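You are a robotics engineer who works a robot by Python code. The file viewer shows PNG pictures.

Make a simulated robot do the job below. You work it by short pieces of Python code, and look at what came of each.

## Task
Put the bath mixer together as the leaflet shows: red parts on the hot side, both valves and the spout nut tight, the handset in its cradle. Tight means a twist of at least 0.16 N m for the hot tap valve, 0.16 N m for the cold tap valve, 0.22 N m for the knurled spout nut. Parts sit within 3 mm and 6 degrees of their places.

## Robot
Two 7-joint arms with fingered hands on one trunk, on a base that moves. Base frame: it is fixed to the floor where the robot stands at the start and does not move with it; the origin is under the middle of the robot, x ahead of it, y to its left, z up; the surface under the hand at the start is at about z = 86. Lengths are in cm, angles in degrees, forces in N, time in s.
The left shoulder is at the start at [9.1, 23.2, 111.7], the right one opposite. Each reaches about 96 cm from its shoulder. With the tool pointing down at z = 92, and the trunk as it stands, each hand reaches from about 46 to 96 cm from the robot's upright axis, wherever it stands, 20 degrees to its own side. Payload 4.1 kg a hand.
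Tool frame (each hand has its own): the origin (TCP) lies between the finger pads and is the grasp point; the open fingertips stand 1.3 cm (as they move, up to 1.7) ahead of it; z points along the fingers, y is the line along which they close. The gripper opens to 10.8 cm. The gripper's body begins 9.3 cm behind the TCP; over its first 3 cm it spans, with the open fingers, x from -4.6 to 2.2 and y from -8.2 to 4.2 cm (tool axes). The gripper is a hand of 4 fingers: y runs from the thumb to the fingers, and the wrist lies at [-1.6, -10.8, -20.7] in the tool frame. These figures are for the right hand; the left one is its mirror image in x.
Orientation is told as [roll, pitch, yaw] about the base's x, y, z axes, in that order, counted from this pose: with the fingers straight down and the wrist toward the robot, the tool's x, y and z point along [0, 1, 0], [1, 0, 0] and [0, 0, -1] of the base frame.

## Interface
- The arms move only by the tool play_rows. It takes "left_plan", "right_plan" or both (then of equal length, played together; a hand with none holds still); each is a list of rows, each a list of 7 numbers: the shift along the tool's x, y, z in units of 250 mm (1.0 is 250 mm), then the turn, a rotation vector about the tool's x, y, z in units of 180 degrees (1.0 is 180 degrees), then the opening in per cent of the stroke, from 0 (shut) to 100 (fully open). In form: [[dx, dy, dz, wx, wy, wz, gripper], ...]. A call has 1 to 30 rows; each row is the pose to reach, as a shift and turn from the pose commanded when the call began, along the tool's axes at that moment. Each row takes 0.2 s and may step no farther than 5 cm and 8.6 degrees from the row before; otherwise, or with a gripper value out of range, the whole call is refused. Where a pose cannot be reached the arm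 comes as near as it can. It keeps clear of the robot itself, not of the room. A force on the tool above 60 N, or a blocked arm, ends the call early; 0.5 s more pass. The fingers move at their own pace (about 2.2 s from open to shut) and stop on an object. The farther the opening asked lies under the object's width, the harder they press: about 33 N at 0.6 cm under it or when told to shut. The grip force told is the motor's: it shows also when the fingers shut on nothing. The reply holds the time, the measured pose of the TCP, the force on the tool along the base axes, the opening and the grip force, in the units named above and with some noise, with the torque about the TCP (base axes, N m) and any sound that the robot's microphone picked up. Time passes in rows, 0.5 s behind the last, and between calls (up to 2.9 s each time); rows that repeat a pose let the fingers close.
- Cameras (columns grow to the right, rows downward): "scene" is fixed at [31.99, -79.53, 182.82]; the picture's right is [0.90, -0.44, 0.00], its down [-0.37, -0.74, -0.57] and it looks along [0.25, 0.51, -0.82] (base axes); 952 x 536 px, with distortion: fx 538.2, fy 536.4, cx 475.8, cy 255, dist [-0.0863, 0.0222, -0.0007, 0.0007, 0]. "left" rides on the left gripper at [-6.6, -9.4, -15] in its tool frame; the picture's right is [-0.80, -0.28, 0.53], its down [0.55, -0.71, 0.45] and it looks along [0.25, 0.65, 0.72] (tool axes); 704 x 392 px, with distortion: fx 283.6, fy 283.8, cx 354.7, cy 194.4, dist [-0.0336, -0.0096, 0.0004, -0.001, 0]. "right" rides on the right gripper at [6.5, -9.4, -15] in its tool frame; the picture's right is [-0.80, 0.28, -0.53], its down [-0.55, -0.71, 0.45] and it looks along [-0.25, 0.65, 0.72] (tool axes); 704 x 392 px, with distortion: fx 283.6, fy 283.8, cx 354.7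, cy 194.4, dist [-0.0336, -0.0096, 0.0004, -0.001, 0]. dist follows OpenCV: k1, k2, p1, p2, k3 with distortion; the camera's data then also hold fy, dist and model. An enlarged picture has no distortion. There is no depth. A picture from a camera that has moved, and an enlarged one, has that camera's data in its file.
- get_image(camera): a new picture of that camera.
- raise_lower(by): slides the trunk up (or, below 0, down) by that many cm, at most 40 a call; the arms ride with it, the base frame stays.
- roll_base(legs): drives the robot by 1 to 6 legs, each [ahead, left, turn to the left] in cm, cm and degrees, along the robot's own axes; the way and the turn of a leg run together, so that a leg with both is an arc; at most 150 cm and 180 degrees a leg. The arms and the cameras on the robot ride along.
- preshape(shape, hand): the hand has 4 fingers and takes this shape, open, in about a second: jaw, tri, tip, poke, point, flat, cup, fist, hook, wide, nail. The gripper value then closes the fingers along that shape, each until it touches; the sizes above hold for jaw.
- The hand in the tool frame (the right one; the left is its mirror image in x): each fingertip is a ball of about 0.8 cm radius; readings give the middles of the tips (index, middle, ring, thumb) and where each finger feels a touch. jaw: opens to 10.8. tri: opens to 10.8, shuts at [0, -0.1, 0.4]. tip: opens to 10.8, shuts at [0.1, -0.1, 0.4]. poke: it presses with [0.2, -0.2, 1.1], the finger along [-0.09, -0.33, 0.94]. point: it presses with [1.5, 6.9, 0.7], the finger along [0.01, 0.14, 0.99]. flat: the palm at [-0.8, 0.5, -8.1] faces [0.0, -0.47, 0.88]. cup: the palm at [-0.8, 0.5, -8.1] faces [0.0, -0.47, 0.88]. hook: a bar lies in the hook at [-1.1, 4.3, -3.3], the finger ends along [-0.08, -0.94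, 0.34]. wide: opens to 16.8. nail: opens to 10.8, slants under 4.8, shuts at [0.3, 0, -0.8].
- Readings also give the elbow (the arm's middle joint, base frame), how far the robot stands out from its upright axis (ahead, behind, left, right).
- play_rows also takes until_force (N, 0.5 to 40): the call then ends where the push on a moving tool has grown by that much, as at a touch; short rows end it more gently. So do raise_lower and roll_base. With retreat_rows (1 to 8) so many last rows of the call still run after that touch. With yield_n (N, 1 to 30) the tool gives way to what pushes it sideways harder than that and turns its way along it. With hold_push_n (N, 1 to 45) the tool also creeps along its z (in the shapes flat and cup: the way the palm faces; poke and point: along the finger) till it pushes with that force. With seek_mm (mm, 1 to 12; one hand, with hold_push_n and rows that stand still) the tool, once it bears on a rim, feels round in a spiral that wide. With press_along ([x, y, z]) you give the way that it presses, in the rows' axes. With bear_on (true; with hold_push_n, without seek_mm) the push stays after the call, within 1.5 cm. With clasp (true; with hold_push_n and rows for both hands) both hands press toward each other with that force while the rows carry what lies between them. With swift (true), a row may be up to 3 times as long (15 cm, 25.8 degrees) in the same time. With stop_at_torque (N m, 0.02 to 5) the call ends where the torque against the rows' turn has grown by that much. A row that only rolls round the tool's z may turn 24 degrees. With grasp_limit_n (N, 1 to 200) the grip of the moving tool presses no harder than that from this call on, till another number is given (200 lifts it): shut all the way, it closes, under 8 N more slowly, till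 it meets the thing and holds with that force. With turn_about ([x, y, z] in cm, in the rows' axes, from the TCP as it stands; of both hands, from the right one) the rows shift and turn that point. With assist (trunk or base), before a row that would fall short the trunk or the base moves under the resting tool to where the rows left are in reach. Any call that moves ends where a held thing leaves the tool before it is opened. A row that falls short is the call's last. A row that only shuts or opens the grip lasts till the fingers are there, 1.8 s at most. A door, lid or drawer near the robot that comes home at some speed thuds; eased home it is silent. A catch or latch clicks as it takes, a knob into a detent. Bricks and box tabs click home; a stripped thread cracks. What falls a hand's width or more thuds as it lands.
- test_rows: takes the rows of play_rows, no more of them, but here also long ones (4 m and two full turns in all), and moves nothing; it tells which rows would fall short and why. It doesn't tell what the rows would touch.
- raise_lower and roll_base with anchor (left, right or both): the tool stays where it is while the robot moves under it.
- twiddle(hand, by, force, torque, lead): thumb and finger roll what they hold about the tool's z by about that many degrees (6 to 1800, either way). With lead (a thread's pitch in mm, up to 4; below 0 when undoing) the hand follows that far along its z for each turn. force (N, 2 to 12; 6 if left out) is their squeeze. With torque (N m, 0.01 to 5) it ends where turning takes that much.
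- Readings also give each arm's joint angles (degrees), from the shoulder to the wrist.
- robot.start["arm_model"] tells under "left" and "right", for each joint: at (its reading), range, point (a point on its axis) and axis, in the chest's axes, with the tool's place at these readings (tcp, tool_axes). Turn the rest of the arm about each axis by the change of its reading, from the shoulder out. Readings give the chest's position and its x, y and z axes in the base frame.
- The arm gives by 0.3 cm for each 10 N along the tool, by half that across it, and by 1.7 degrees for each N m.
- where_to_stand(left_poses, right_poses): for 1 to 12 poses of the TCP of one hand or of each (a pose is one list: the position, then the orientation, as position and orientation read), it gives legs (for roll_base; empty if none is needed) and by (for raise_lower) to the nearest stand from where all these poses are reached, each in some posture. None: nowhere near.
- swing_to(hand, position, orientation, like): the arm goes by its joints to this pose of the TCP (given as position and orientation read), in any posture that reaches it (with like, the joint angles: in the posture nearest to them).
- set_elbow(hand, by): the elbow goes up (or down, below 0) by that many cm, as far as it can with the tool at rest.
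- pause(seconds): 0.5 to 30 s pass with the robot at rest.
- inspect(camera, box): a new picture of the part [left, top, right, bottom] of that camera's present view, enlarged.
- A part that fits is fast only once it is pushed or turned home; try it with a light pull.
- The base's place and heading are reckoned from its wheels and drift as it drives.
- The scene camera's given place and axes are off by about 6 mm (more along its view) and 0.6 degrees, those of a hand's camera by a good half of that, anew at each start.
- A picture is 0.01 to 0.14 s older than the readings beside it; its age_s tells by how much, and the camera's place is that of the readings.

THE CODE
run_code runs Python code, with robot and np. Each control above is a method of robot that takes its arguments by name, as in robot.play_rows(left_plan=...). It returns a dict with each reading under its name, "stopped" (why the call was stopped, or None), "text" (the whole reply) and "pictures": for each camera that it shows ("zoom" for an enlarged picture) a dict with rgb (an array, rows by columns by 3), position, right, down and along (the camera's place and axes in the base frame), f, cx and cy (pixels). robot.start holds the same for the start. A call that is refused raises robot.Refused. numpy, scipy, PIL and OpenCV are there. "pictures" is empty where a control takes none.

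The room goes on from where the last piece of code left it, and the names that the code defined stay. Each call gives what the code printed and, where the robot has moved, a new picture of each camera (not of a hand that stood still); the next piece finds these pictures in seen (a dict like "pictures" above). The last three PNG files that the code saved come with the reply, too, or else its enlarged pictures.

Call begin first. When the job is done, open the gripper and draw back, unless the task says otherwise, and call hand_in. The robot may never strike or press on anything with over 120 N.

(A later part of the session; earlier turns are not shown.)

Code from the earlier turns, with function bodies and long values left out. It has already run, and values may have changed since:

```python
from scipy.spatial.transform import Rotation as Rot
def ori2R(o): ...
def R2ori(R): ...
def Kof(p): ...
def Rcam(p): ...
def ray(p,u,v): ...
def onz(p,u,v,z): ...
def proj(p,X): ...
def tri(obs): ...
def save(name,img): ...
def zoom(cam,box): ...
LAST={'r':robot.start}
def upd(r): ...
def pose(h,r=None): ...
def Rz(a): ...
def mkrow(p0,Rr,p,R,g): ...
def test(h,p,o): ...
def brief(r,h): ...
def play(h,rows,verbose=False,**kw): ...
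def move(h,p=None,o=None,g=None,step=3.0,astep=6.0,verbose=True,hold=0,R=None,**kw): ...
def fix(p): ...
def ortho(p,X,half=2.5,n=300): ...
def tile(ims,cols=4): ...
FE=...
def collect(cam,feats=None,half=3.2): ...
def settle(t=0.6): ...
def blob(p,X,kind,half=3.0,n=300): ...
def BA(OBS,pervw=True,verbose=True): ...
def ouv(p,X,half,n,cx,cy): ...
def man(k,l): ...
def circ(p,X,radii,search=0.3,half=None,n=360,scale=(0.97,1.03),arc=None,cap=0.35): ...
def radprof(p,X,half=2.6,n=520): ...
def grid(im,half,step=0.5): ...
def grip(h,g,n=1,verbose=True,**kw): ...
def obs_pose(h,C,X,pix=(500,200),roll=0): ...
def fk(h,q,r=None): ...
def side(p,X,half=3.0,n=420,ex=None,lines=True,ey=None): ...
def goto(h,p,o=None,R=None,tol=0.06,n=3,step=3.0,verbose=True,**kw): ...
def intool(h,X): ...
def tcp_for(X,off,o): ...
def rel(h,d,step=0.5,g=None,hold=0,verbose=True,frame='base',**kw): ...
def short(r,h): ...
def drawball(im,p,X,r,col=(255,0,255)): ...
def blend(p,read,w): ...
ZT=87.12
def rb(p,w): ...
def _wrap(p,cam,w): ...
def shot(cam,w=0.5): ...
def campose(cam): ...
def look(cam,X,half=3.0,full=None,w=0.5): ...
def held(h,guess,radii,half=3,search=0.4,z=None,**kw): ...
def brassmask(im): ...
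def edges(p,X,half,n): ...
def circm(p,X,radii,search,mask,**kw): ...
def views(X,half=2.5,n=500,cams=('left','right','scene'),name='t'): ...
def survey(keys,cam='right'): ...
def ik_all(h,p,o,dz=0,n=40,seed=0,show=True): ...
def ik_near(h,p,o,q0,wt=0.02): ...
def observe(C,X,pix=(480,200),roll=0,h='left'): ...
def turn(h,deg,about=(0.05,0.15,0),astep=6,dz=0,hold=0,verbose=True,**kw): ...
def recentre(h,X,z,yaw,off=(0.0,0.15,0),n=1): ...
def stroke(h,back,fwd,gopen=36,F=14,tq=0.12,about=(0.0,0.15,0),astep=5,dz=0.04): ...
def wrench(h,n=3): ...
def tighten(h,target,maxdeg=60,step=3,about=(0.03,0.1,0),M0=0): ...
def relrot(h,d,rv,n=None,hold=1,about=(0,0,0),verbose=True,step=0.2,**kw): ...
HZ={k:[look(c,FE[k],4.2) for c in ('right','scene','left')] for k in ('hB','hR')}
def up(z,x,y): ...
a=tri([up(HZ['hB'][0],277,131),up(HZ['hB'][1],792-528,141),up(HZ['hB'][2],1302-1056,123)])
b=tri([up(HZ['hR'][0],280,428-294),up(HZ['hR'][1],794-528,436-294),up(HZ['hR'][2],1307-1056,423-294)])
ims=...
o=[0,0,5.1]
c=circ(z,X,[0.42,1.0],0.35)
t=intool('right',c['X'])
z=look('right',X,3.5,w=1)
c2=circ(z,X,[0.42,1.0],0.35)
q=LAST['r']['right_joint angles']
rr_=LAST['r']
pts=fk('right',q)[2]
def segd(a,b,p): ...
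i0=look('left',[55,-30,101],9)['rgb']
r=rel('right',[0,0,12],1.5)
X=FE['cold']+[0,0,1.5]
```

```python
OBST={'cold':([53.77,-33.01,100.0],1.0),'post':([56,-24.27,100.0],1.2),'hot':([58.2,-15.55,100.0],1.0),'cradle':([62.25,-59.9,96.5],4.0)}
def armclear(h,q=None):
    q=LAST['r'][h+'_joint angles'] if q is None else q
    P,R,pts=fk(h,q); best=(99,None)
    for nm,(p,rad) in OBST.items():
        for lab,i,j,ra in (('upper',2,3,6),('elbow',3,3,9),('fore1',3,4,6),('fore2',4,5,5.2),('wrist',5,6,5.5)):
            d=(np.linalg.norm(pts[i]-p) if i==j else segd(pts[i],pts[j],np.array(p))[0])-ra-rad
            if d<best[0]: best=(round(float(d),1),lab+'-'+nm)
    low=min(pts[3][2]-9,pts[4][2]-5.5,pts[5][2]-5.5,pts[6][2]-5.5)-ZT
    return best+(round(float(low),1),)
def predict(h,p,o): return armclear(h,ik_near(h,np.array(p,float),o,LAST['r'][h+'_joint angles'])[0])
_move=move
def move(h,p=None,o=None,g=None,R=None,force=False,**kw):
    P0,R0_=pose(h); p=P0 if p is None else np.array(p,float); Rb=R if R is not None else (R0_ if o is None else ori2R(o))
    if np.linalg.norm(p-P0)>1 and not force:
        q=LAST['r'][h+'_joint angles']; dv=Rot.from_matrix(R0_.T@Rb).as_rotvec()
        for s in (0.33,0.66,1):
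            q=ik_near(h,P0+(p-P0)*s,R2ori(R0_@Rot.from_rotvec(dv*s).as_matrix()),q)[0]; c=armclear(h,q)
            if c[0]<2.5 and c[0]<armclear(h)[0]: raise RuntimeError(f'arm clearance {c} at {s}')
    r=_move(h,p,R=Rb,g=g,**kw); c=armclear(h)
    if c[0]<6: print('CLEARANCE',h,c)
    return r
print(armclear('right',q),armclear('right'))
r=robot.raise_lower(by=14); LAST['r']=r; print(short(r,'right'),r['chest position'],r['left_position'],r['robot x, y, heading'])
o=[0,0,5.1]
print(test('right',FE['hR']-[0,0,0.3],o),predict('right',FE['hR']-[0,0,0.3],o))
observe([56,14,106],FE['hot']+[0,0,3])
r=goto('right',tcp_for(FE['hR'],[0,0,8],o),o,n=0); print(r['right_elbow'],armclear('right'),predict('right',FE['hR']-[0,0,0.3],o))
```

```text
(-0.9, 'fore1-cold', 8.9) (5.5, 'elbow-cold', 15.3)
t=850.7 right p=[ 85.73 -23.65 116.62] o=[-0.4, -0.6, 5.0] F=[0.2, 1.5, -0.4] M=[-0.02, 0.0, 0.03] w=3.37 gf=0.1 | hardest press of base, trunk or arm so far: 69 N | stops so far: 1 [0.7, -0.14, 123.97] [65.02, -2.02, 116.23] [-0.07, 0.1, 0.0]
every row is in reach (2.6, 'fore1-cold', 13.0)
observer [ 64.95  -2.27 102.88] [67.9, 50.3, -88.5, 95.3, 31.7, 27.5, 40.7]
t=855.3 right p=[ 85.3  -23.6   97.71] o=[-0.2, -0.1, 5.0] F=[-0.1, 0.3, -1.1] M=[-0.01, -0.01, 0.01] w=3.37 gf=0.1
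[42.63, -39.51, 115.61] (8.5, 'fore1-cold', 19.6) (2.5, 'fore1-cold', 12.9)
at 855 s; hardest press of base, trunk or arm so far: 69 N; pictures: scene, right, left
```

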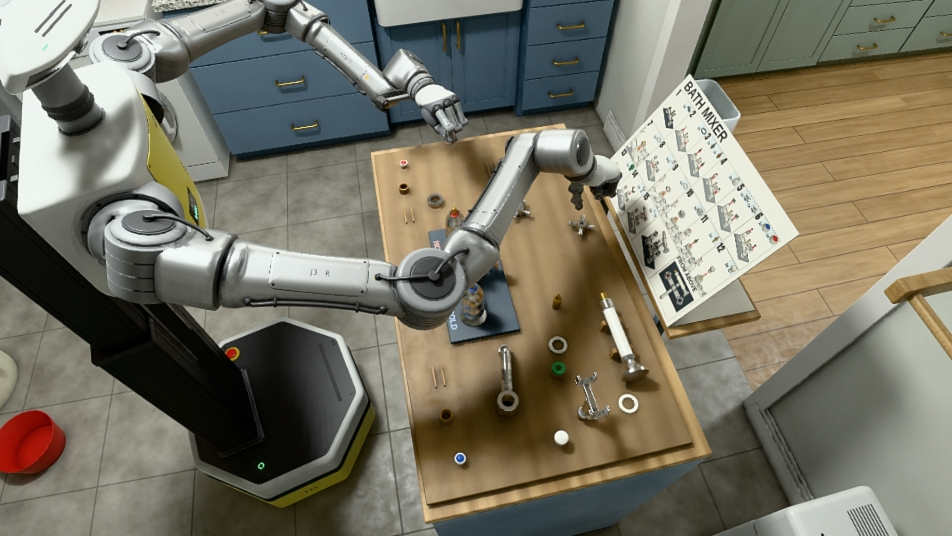

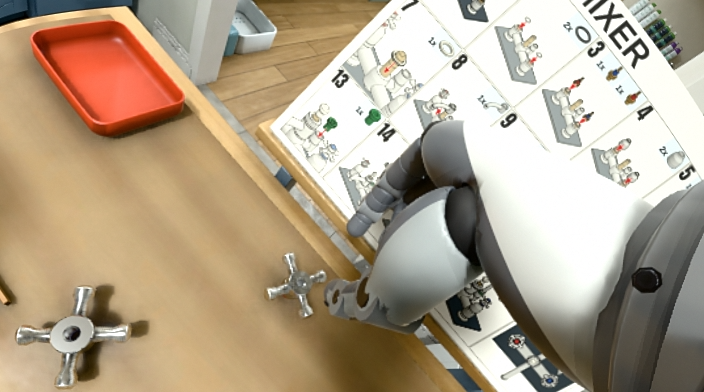

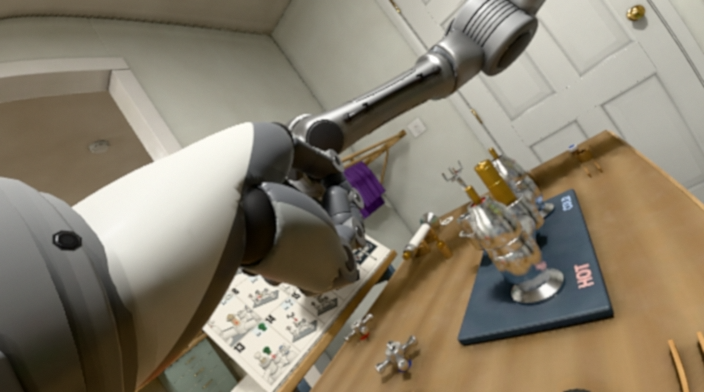

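```python
def short(r,h):
    return ' | '.join(x for x in brief(r,h).split(' | ') if 'joints allow' not in x and 'so far' not in x and not x.startswith('stopped in row'))
r=robot.set_elbow(hand='right',by=9); LAST['r']=r; print(short(r,'right'),r['right_elbow'],r['right_joint angles'],predict('right',FE['hR']-[0,0,0.3],o))
X=FE['hR']
r=goto('right',tcp_for(X,[-0.02,0,2.0],o),o,n=1,step=1,until_force=3); print(armclear('right'),r['right_elbow'])
z=look('right',X,3.5,w=1); c=circ(z,X,[0.42,1.0],0.35); t=intool('right',c['X']); print(c['X'],c['s'],t)
if armclear('right')[0]>4.5:
    r=rel('right',[t[0]+0.02,t[1]-0.0,t[2]+0.3],0.25,frame='tool',hold=2,until_force=2.5); print(armclear('right'))
z=look('right',X,3.5,w=1); c2=circ(z,X,[0.42,1.0],0.35); print(c2['X'],c2['s'],intool('right',c2['X']),r['right_fingertips'])
save('t',tile([c['im'],c2['im'],z['rgb'],side(look('left',X,4),X,3.5,390)],2))
```

```text
t=856.7 right p=[ 85.31 -23.61  97.69] o=[-0.2, -0.1, 5.0] F=[-0.2, 0.3, 1.0] M=[-0.02, 0.01, 0.02] w=3.37 gf=0.2 [43.4, -40.63, 124.96] [82.2, 47.5, -89.8, 73.1, 67.8, -45.2, 51.5] (9.1, 'fore1-cold', 13.4)
t=861.0 right p=[ 85.12 -23.65  91.71] o=[0.5, 0.1, 5.3] F=[-0.4, -0.6, 0.2] M=[-0.01, 0.0, -0.01] w=3.37 gf=0.1
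(10.8, 'fore1-cold', 15.7) [43.53, -40.0, 121.18]
[ 85.27 -23.6   89.69] 1.0 [0.01 0.16 2.02]
t=863.6 right p=[ 85.36 -23.41  89.39] o=[0.4, 0.1, 5.3] F=[-0.18, 0.56, 0.37] M=[0.05, 0.03, -0.02] w=3.37 gf=0.1
(9.2, 'fore1-cold', 13.5)
[ 85.4  -23.5   89.69] 1.004 [-0.09  0.03 -0.3 ] [[0.0, 2.53, 0.44], [-1.0, -0.44, -5.1], [-2.64, -0.83, -5.96], [-0.2, -2.58, 0.26]]
at 864 s; hardest press of base, trunk or arm so far: 69 N; pictures: scene, right, t.png
```

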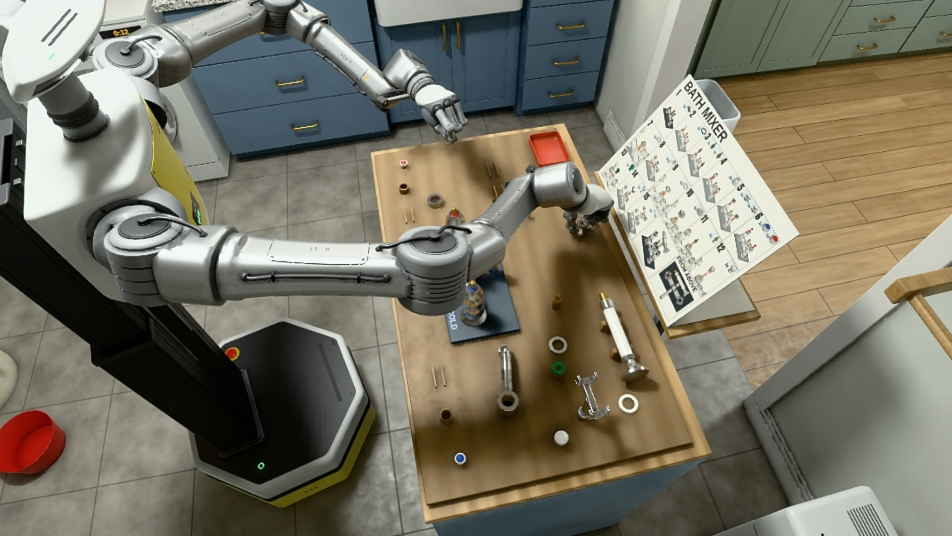

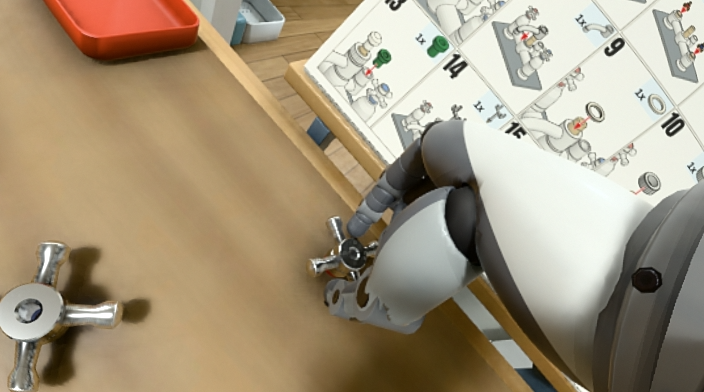

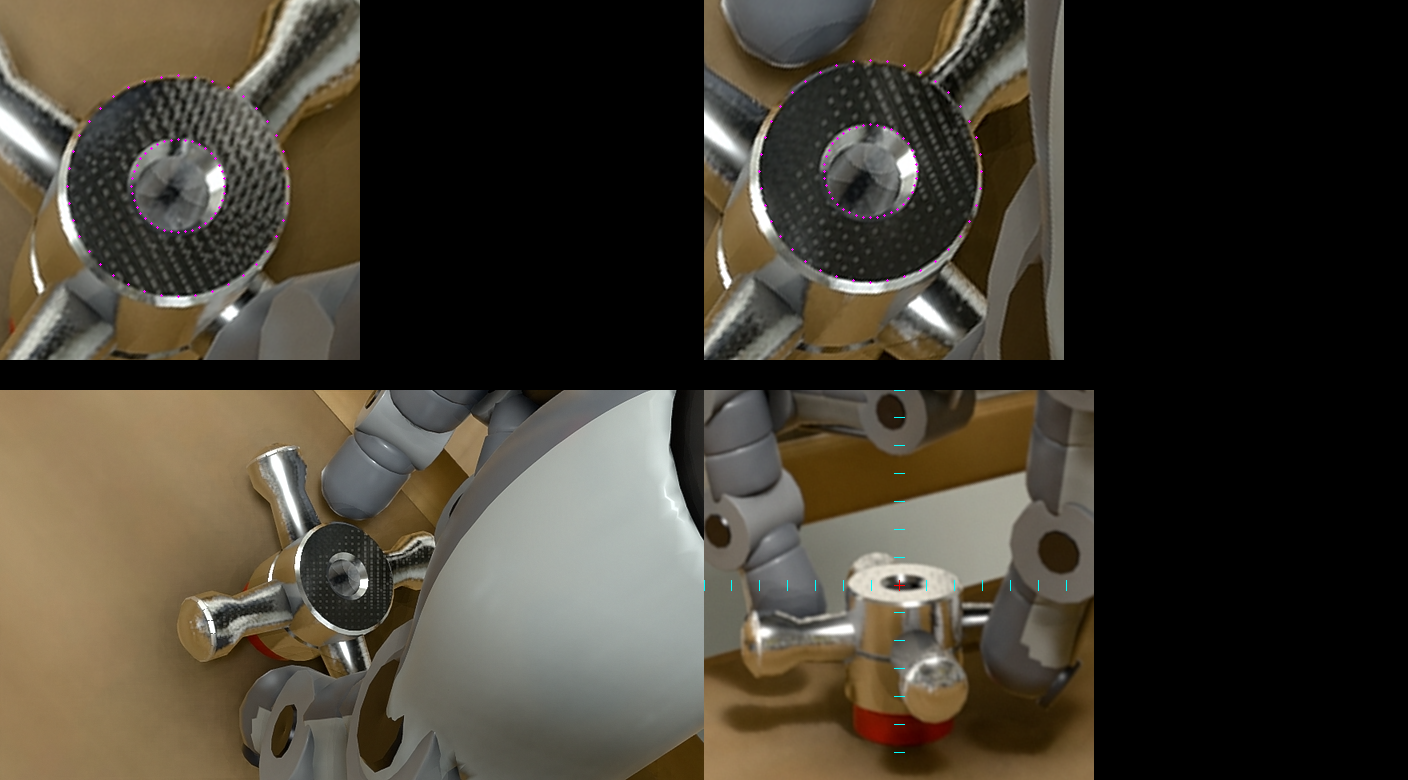

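```python
r=grip('right',0,8,grasp_limit_n=12)
r=rel('right',[0,0,3],0.4,until_force=6)
r=rel('right',[-2,0,14],1.5,verbose=False)
c=held('right',[-0.05,0.03,-0.3],[0.44,1.0]); print(c['t'],c['s'])
SP=100.72
o=[0,0,30.8]; off=[c['t'][0],c['t'][1],2.28]; T=tcp_for([*FE['hot'][:2],SP],off,o)
r=move('right',[T[0],T[1],106.5],o,step=2,astep=5,verbose=False)
r=goto('right',T+[0,0,1.3],o,step=1.0,n=1)
r=rel('right',[0,0,-0.8],0.2,hold=2,until_force=3)
X=np.array([*FE['hot'][:2],101.5]); zs=views(X,half=3.5,n=560)
P,R=pose('right'); save('a',grid(ortho(look('right',P,4,w=1),P+R@[0,0,0.55],3.5,490),3.5))
```

```text
t=866.5 right p=[ 85.37 -23.41  89.36] o=[0.4, 0.1, 5.3] F=[0.05, -0.01, -0.08] M=[0.02, 0.01, 0.02] w=1.49 gf=12.2 | right joints allow a turn about the tool's z of: [70.0, -20.0] | hardest press of base, trunk or arm so far: 69 N | stops so far: 1 | right_touch: [[0.06, 0.93, 0.42], -, -, [0.03, -1.22, 0.26]] [[0.13, 1.33, 0.39], [-0.95, -0.32, -6.32], [-2.74, -0.41, -7.1], [-0.06, -1.72, 0.36]]
t=868.8 right p=[ 85.26 -23.73  92.3 ] o=[0.4, 0.1, 5.3] F=[0.7, -1.0, -0.3] M=[-0.01, 0.01, -0.03] w=1.48 gf=12.4 | right_touch: [[0.11, 0.85, 0.38], -, -, [-0.01, -1.27, 0.3]]
[-0.03 -0.03 -0.3 ] 0.985
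t=877.4 right p=[ 58.22 -15.48 104.27] o=[0.0, -0.3, 30.9] F=[0.1, 0.0, -0.8] M=[-0.01, -0.01, -0.03] w=1.39 gf=12.2
t=879.1 right p=[ 58.05 -15.48 103.42] o=[0.0, -0.3, 30.9] F=[-0.27, -0.15, -0.84] M=[0.01, -0.01, -0.03] w=1.38 gf=12.3 | right_touch: [[0.04, 0.89, 0.4], -, -, [0.0, -1.21, 0.33]]
left right= [-1.   -0.08] elev 9; right right= [-0.09 -1.  ] elev 56; scene right= [ 0.92 -0.38] elev 50; 80px/cm
at 879 s; hardest press of base, trunk or arm so far: 69 N; pictures: scene, right, t.png, a.png
```

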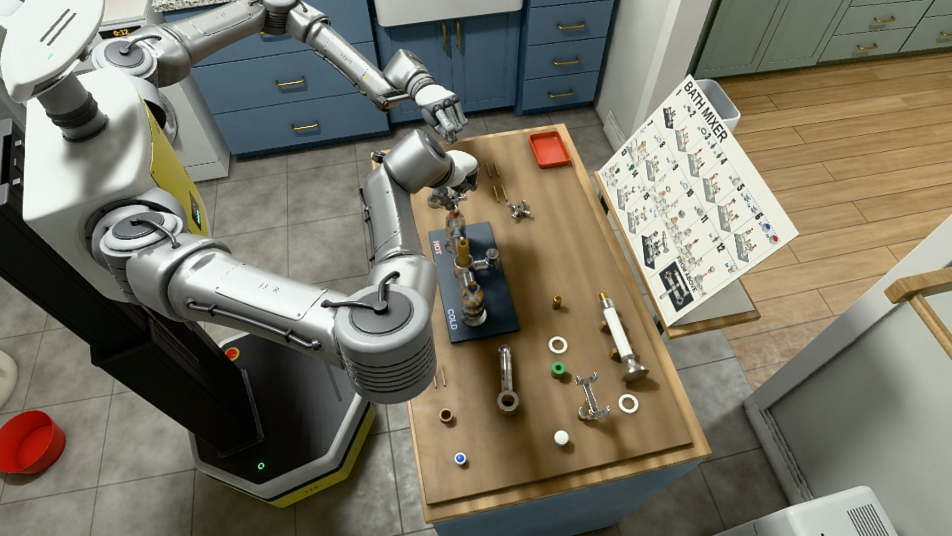

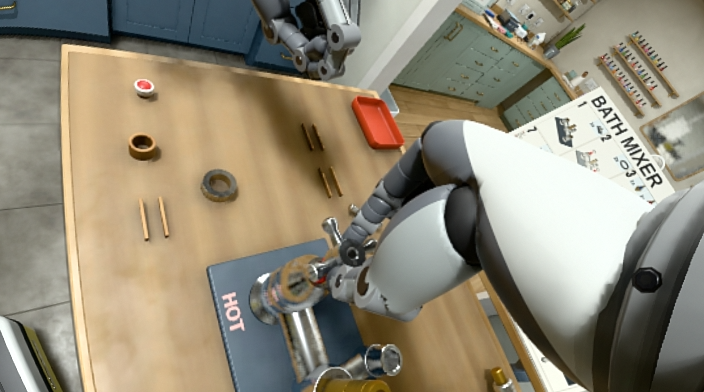

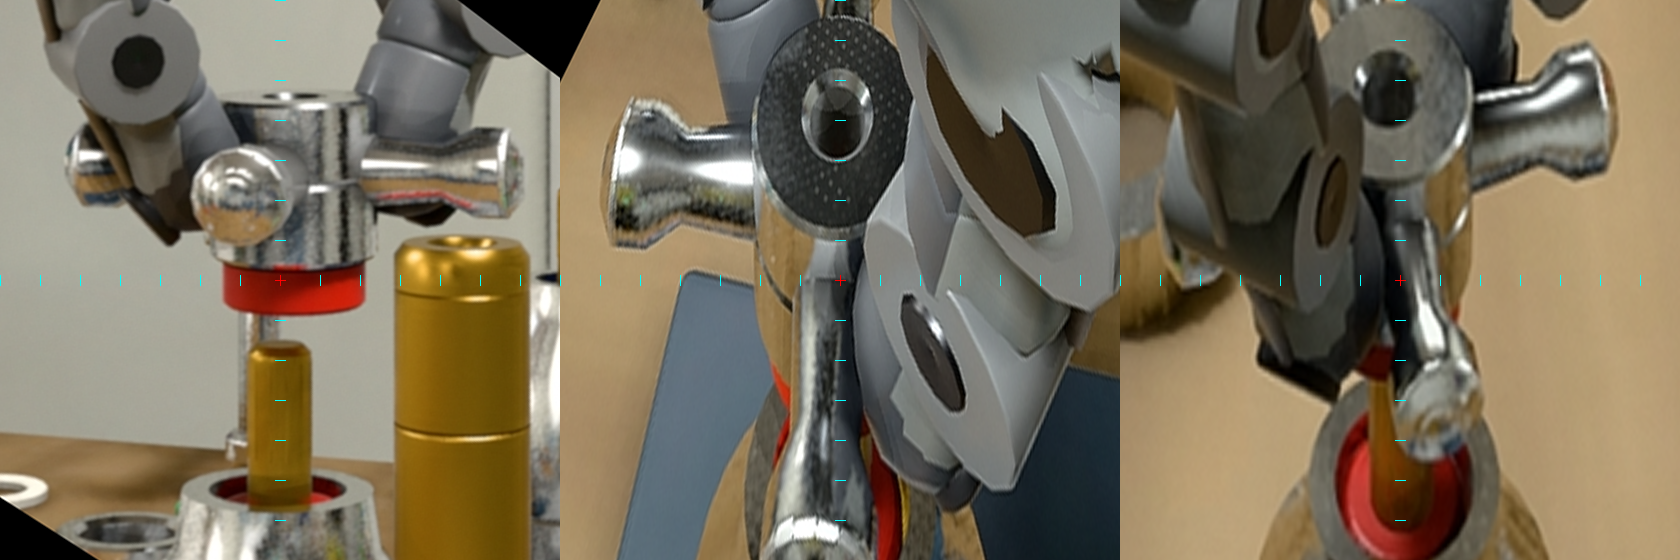

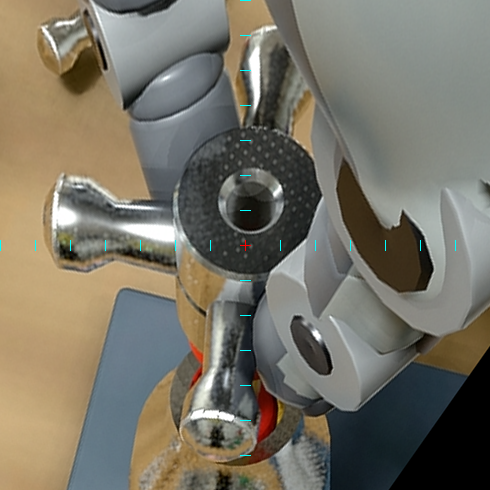

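```python
r=relrot('right',[0.17,-0.01,-0.3],[0,0,-6],hold=2)
zs=views(X,half=3.5,n=560)
P,R=pose('right'); save('a',grid(ortho(look('right',P,4,w=1),P+R@[0,0,0.55],3.5,490),3.5))
```

```text
t=881.2 right p=[ 58.39 -15.33 103.14] o=[0.0, -0.3, 25.3] F=[-0.17, -0.31, -0.71] M=[0.0, 0.01, 0.0] w=1.41 gf=11.5 | right_touch: [[-0.02, 0.98, 0.45], -, -, [0.0, -1.24, 0.31]]
left right= [-1.   -0.08] elev 9; right right= [-0.2  -0.98] elev 56; scene right= [ 0.92 -0.38] elev 50; 80px/cm
at 881 s; hardest press of base, trunk or arm so far: 69 N; pictures: scene, right, t.png, a.png
```

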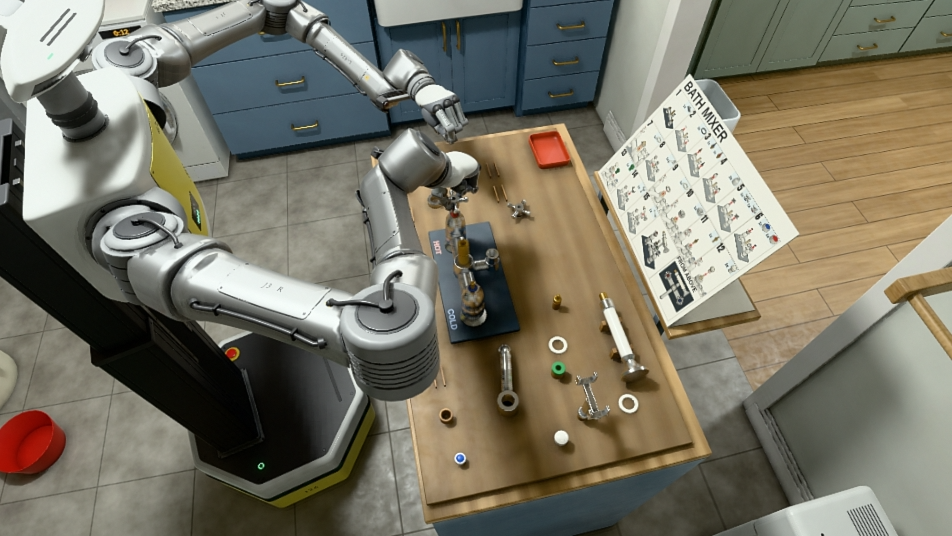

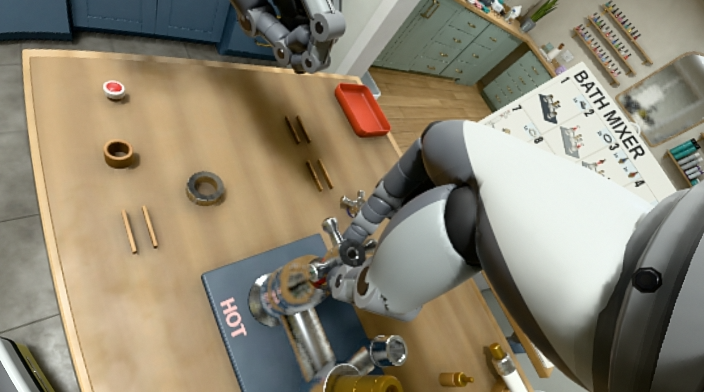

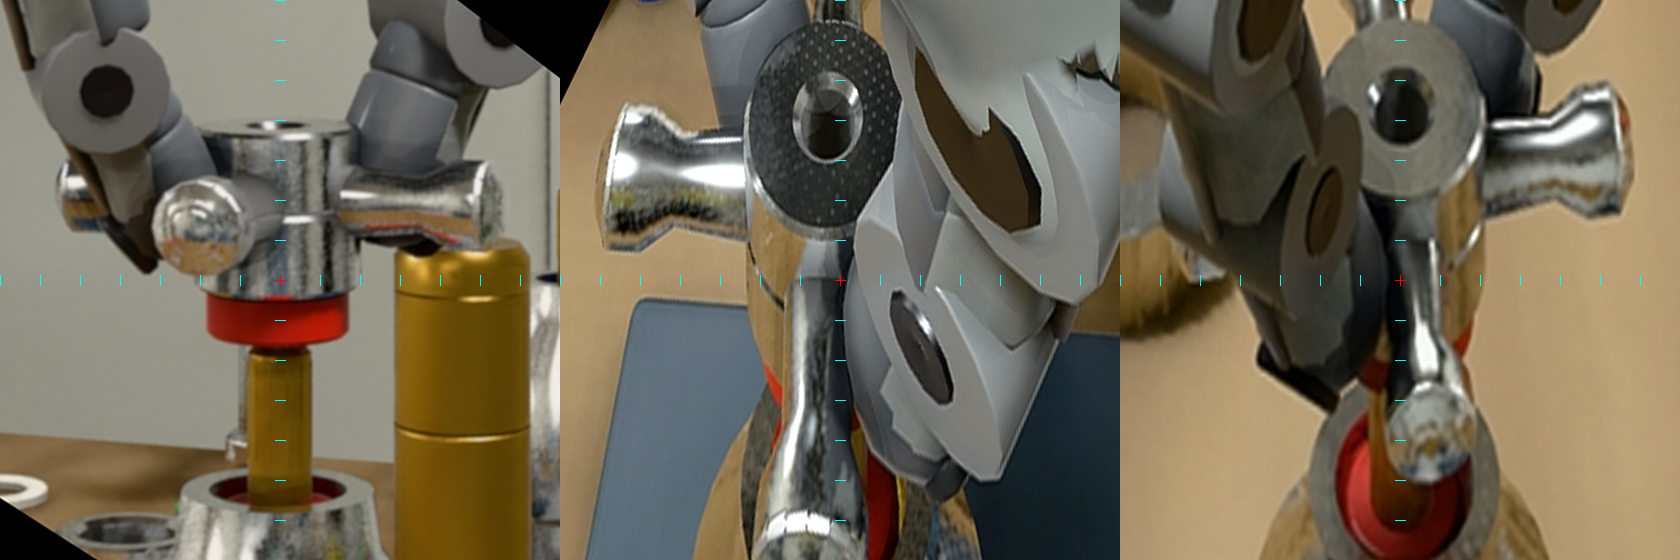

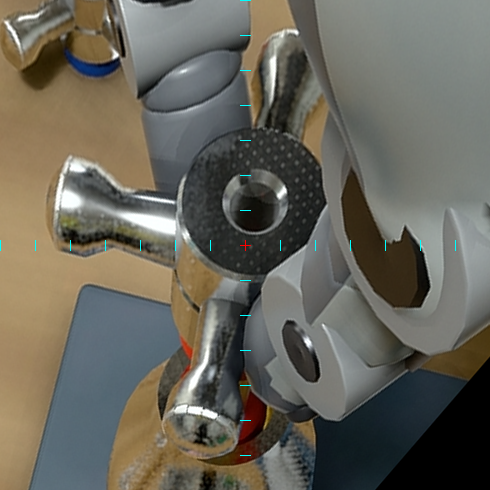

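```python
r=rel('right',[-0.02,-0.04,-1.9],0.07,until_force=4)
zs=views(np.array([*FE['hot'][:2],100.3]),half=3.5,n=560)
```

```text
t=887.3 right p=[ 58.48 -15.38 101.27] o=[0.0, -0.3, 25.3] F=[-1.5, -0.9, 1.7] M=[-0.04, -0.01, 0.0] w=1.47 gf=12.0 | right_touch: [[0.15, 0.8, 0.39], -, -, [-0.01, -1.23, 0.26]]
left right= [-1.   -0.08] elev 11; right right= [-0.19 -0.98] elev 55; scene right= [ 0.92 -0.38] elev 50; 80px/cm
at 887 s; hardest press of base, trunk or arm so far: 69 N; pictures: scene, right, t.png
```

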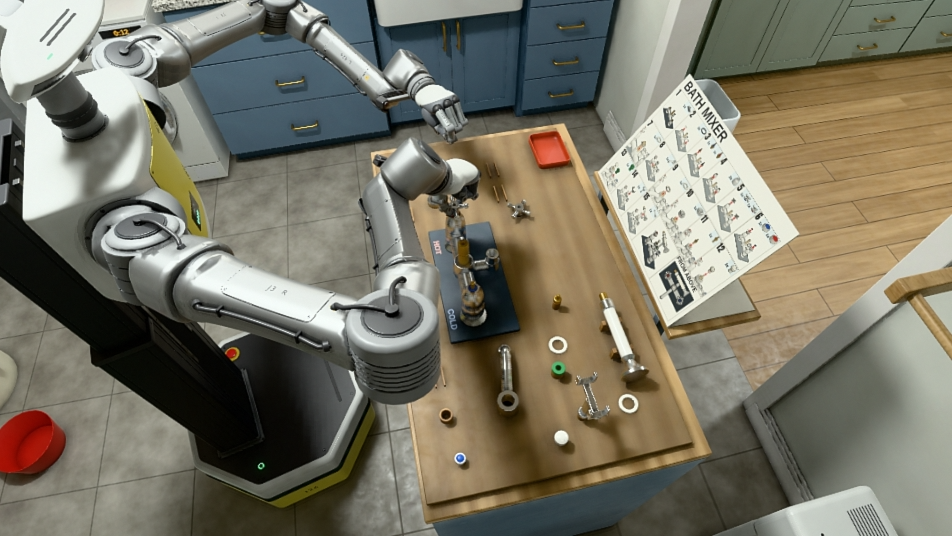

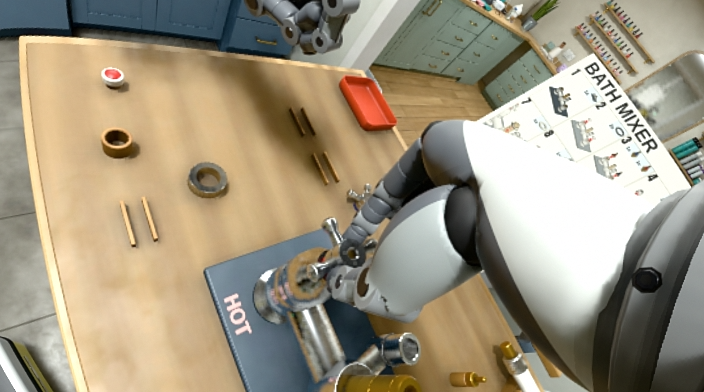

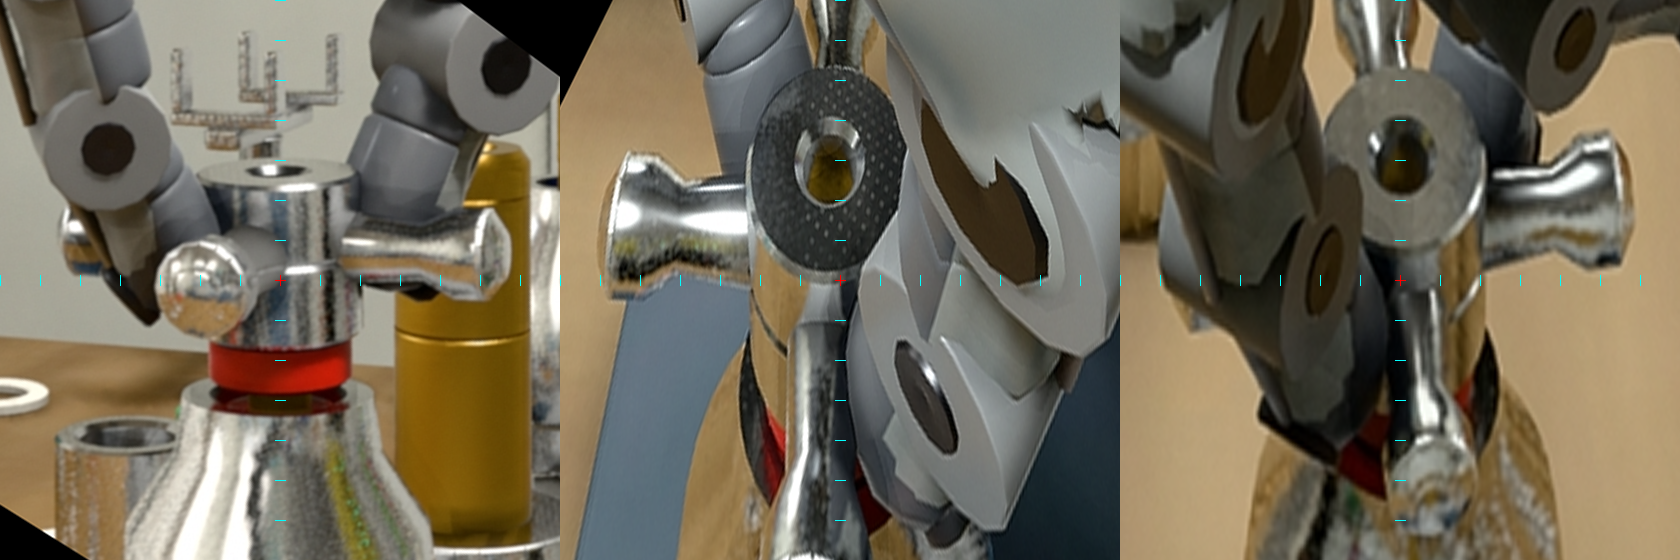

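```python
r=rel('right',[-0.03,0,-0.45],0.03,until_force=8); print(wrench('right',2))
zs=views(np.array([*FE['hot'][:2],100.3]),half=3.5,n=560,cams=('left',))
```

```text
t=890.4 right p=[ 58.45 -15.4  101.32] o=[0.0, -0.3, 25.3] F=[0.9, -0.7, 2.3] M=[0.0, -0.01, 0.02] w=1.38 gf=12.3 STOP:stopped in row 13 (right hand): the force on the tool changed by as much as was asked; the commanded pose now lies on the row's line, as far along as the tool got | heard: snap | right_touch: [[0.07, 0.86, 0.41], -, -, [0.04, -1.16, 0.32]]
(array([-0.02, -0.58,  2.38]), array([ 0.  , -0.02, -0.01]))
left right= [-1.   -0.08] elev 11; 80px/cm
at 891 s; hardest press of base, trunk or arm so far: 69 N; pictures: scene, t.png
```

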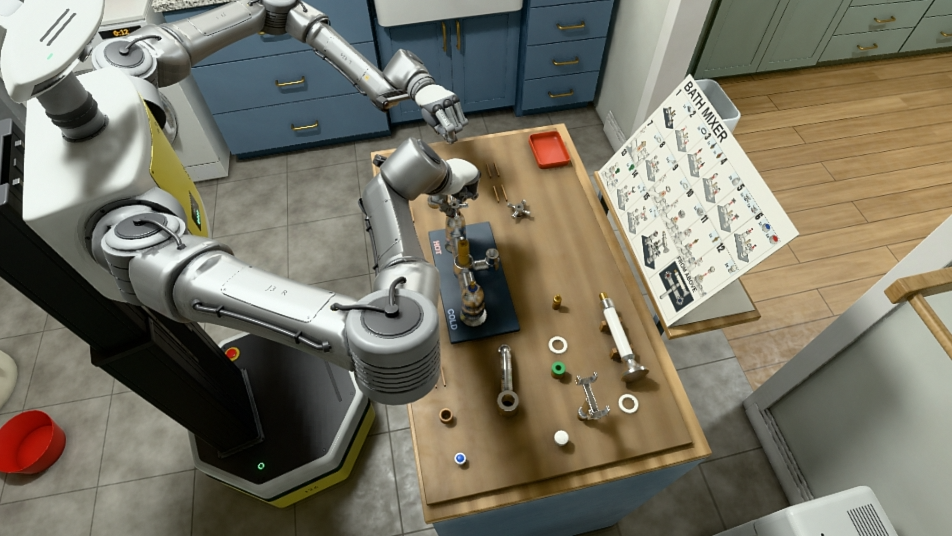

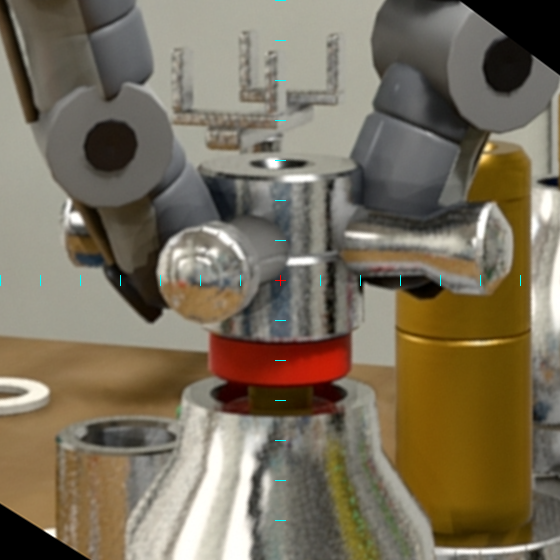

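```python
r=rel('right',[0,0,0.35],0.03,until_force=5); print(wrench('right',2))
grip('right',32,5,verbose=False); r=rel('right',[0,0,6],0.6,until_force=4)
Xh=np.array([*FE['hot'][:2],100.75])
save('a',tile([grid(ortho(look('right',Xh,4),Xh,3.5,490),3.5),side(look('left',Xh,4),Xh,3.5,490)],2))
r=move('left',pose('left')[0]+[-10,8,2],verbose=False)
P,R=obs_pose('left',[44,12,106],FE['cold']+[0,0,4],(480,200),0); print(P,R2ori(R))
```

```text
t=894.3 right p=[ 58.37 -15.56 101.56] o=[-0.1, -0.3, 25.2] F=[-1.4, 0.8, -5.6] M=[0.04, -0.03, -0.02] w=1.4 gf=11.9 | right_touch: [[0.07, 0.83, 0.42], -, -, [-0.09, -1.26, 0.34]]
(array([-1.19,  0.65, -5.11]), array([ 0.04,  0.01, -0.01]))
t=901.1 right p=[ 58.26 -15.47 107.54] o=[-0.1, -0.3, 25.2] F=[-0.6, 0.2, 0.3] M=[0.0, -0.02, 0.03] w=3.48 gf=0.0
[ 55.17  -3.09 104.65] [  1.08 -54.6  -73.9 ]
at 903 s; hardest press of base, trunk or arm so far: 69 N; pictures: scene, right, left, a.png
```

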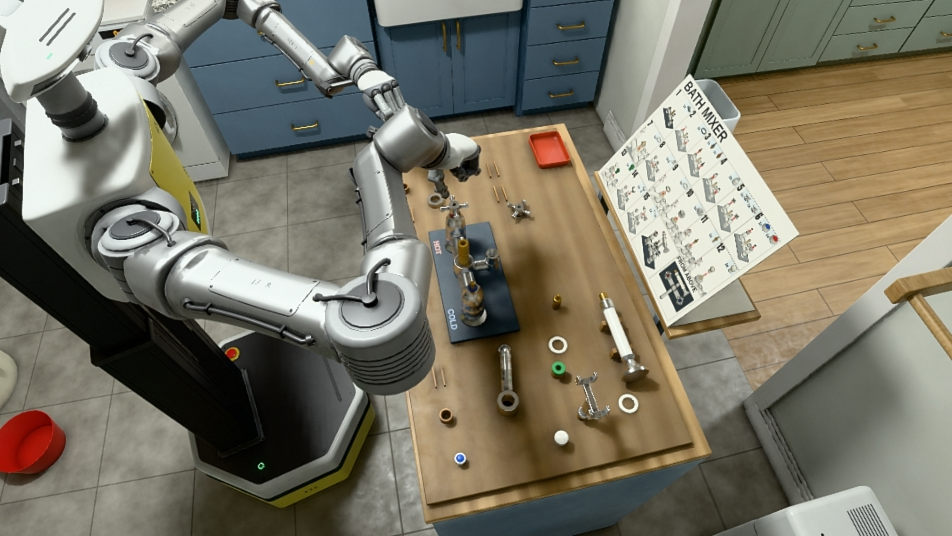

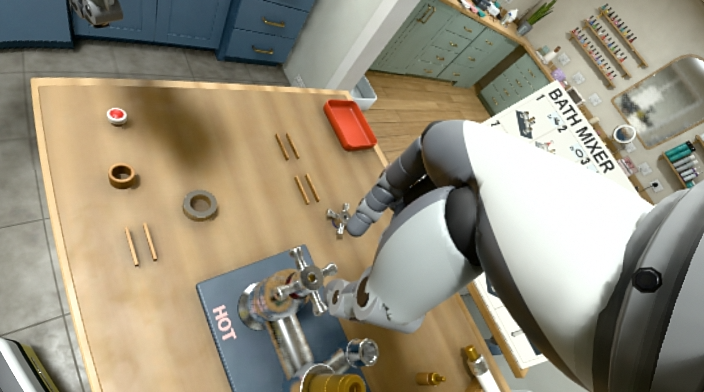

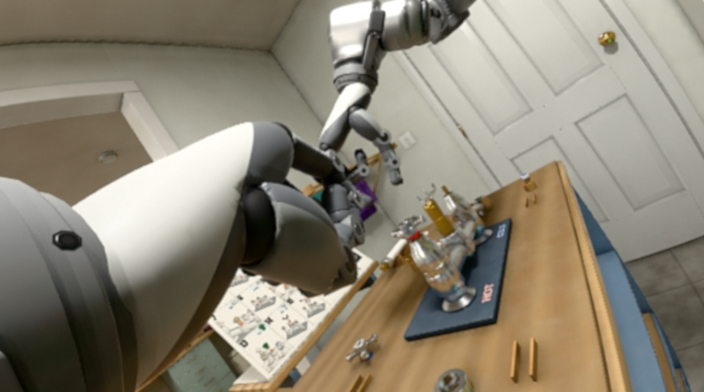

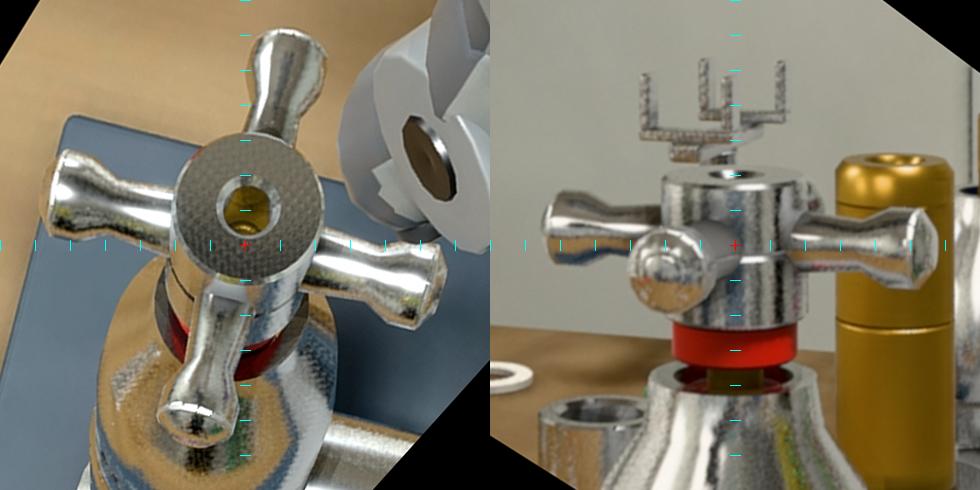

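```python
OBST['hot']=([58.2,-15.55,100.0],3.0)
o=[0,0,-12.5]; X=FE['hB']
print(test('right',X-[0,0,0.3],o),predict('right',X-[0,0,0.3],o))
r=move('right',[X[0],X[1],107],o,verbose=False)
r=goto('right',tcp_for(X,[0,0,7],o),o,n=0,step=1.5,until_force=3); print(armclear('right'),predict('right',X-[0,0,0.3],o),r['right_elbow'])
```

```text
every row is in reach (2.4, 'wrist-hot', 12.8)
t=910.7 right p=[ 75.   -13.34  96.62] o=[-0.2, -0.2, -12.6] F=[0.5, -0.5, -1.0] M=[0.0, 0.02, 0.03] w=3.48 gf=0.0
(7.5, 'wrist-hot', 20.7) (2.5, 'wrist-hot', 13.2) [43.89, -39.74, 124.42]
at 911 s; hardest press of base, trunk or arm so far: 69 N; pictures: scene, right
```

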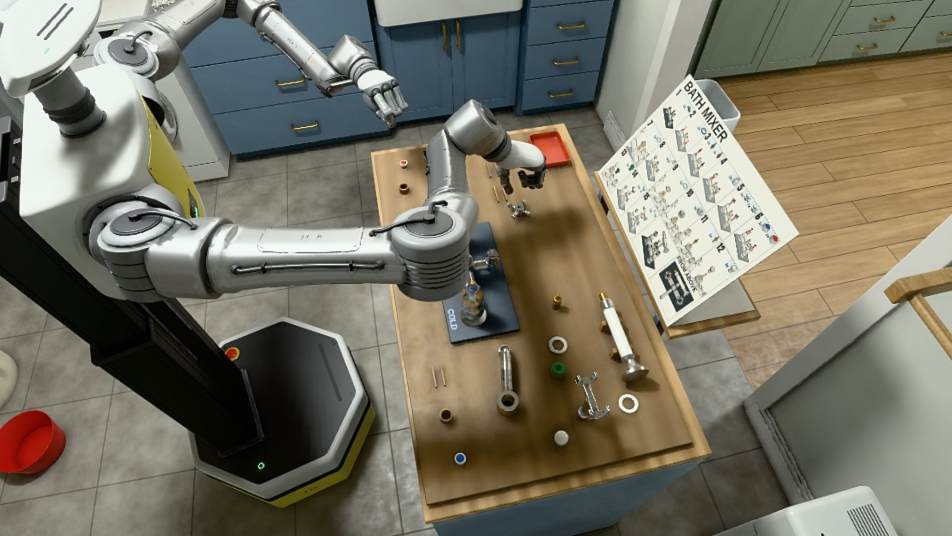

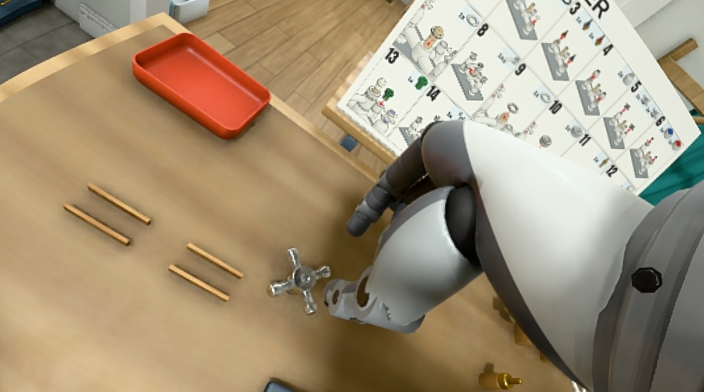

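```python
r=goto('right',tcp_for(X,[-0.02,0,2.0],o),o,n=1,step=1,until_force=3); print(armclear('right'),r['right_elbow'])
z=look('right',X,3.5,w=1); c=circ(z,X,[0.44,1.0],0.35); t=intool('right',c['X']); print(c['X'],c['s'],t)
save('t',tile([look('left',[61,-15,104],11)['rgb'],grid(ortho(z,X-[0,0,0.85],3.5,390),3.5)],2))
```

```text
CLEARANCE right (3.8, 'wrist-hot', 15.7)
CLEARANCE right (3.9, 'wrist-hot', 15.7)
t=914.5 right p=[ 74.97 -13.3   91.74] o=[0.1, 0.2, -12.3] F=[0.4, -0.1, 0.6] M=[0.04, 0.01, 0.02] w=3.48 gf=0.0
(3.9, 'wrist-hot', 15.7) [43.84, -39.58, 121.48]
[ 74.99 -13.3   89.71] 0.989 [-0.    0.03  2.03]
at 915 s; hardest press of base, trunk or arm so far: 69 N; pictures: scene, right, t.png
```

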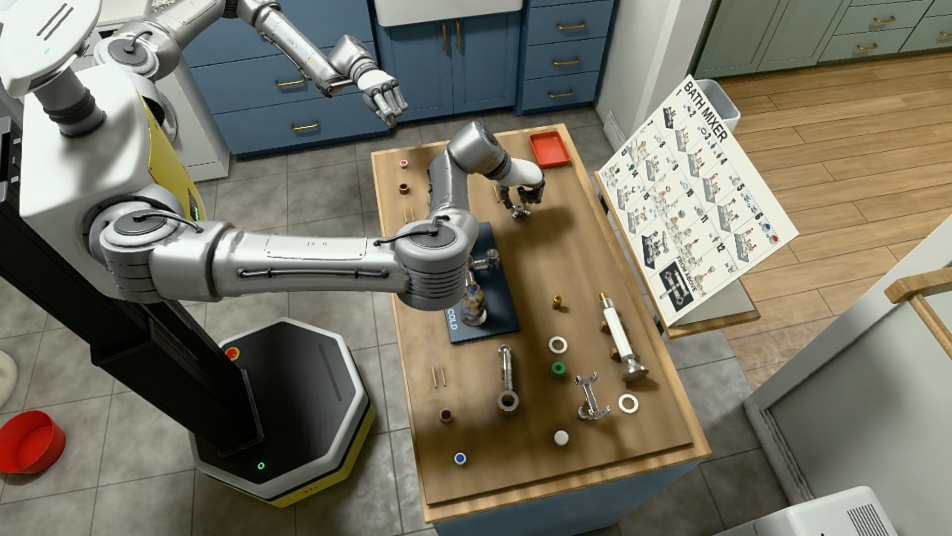

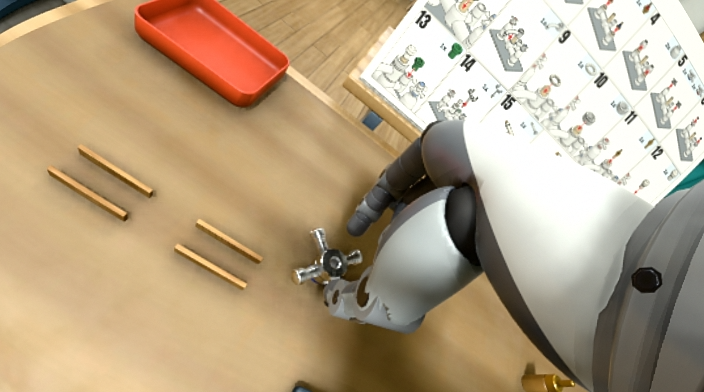

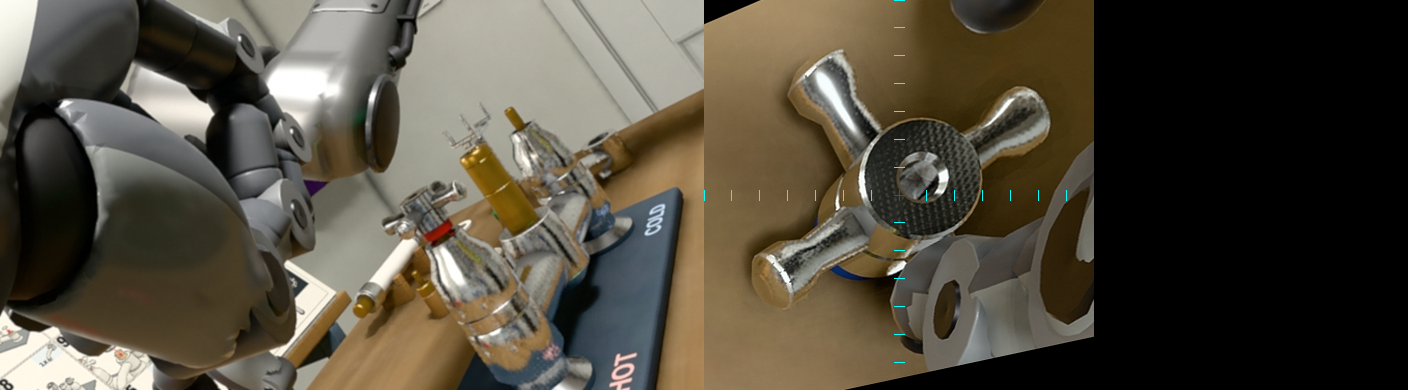

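```python
P_,R_,pts=fk('right',LAST['r']['right_joint angles']); print(pts[3:],P_,pose('right')[0])
zl=look('left',[60,-14,106],10)
save('t',tile([side(zl,[59,-13,106],8,560,ex=[-1,0,0]),side(zl,[59,-15.55,106],8,560,ex=[-1,0,0])],2))
```

```text
[[ 44.02 -38.99 121.28]
 [ 50.63 -31.23 117.08]
 [ 63.8  -12.41 112.71]
 [ 67.04 -13.12 108.33]] [ 74.76 -13.12  92.03] [ 74.97 -13.3   91.74]
at 915 s; hardest press of base, trunk or arm so far: 69 N; pictures: t.png
```

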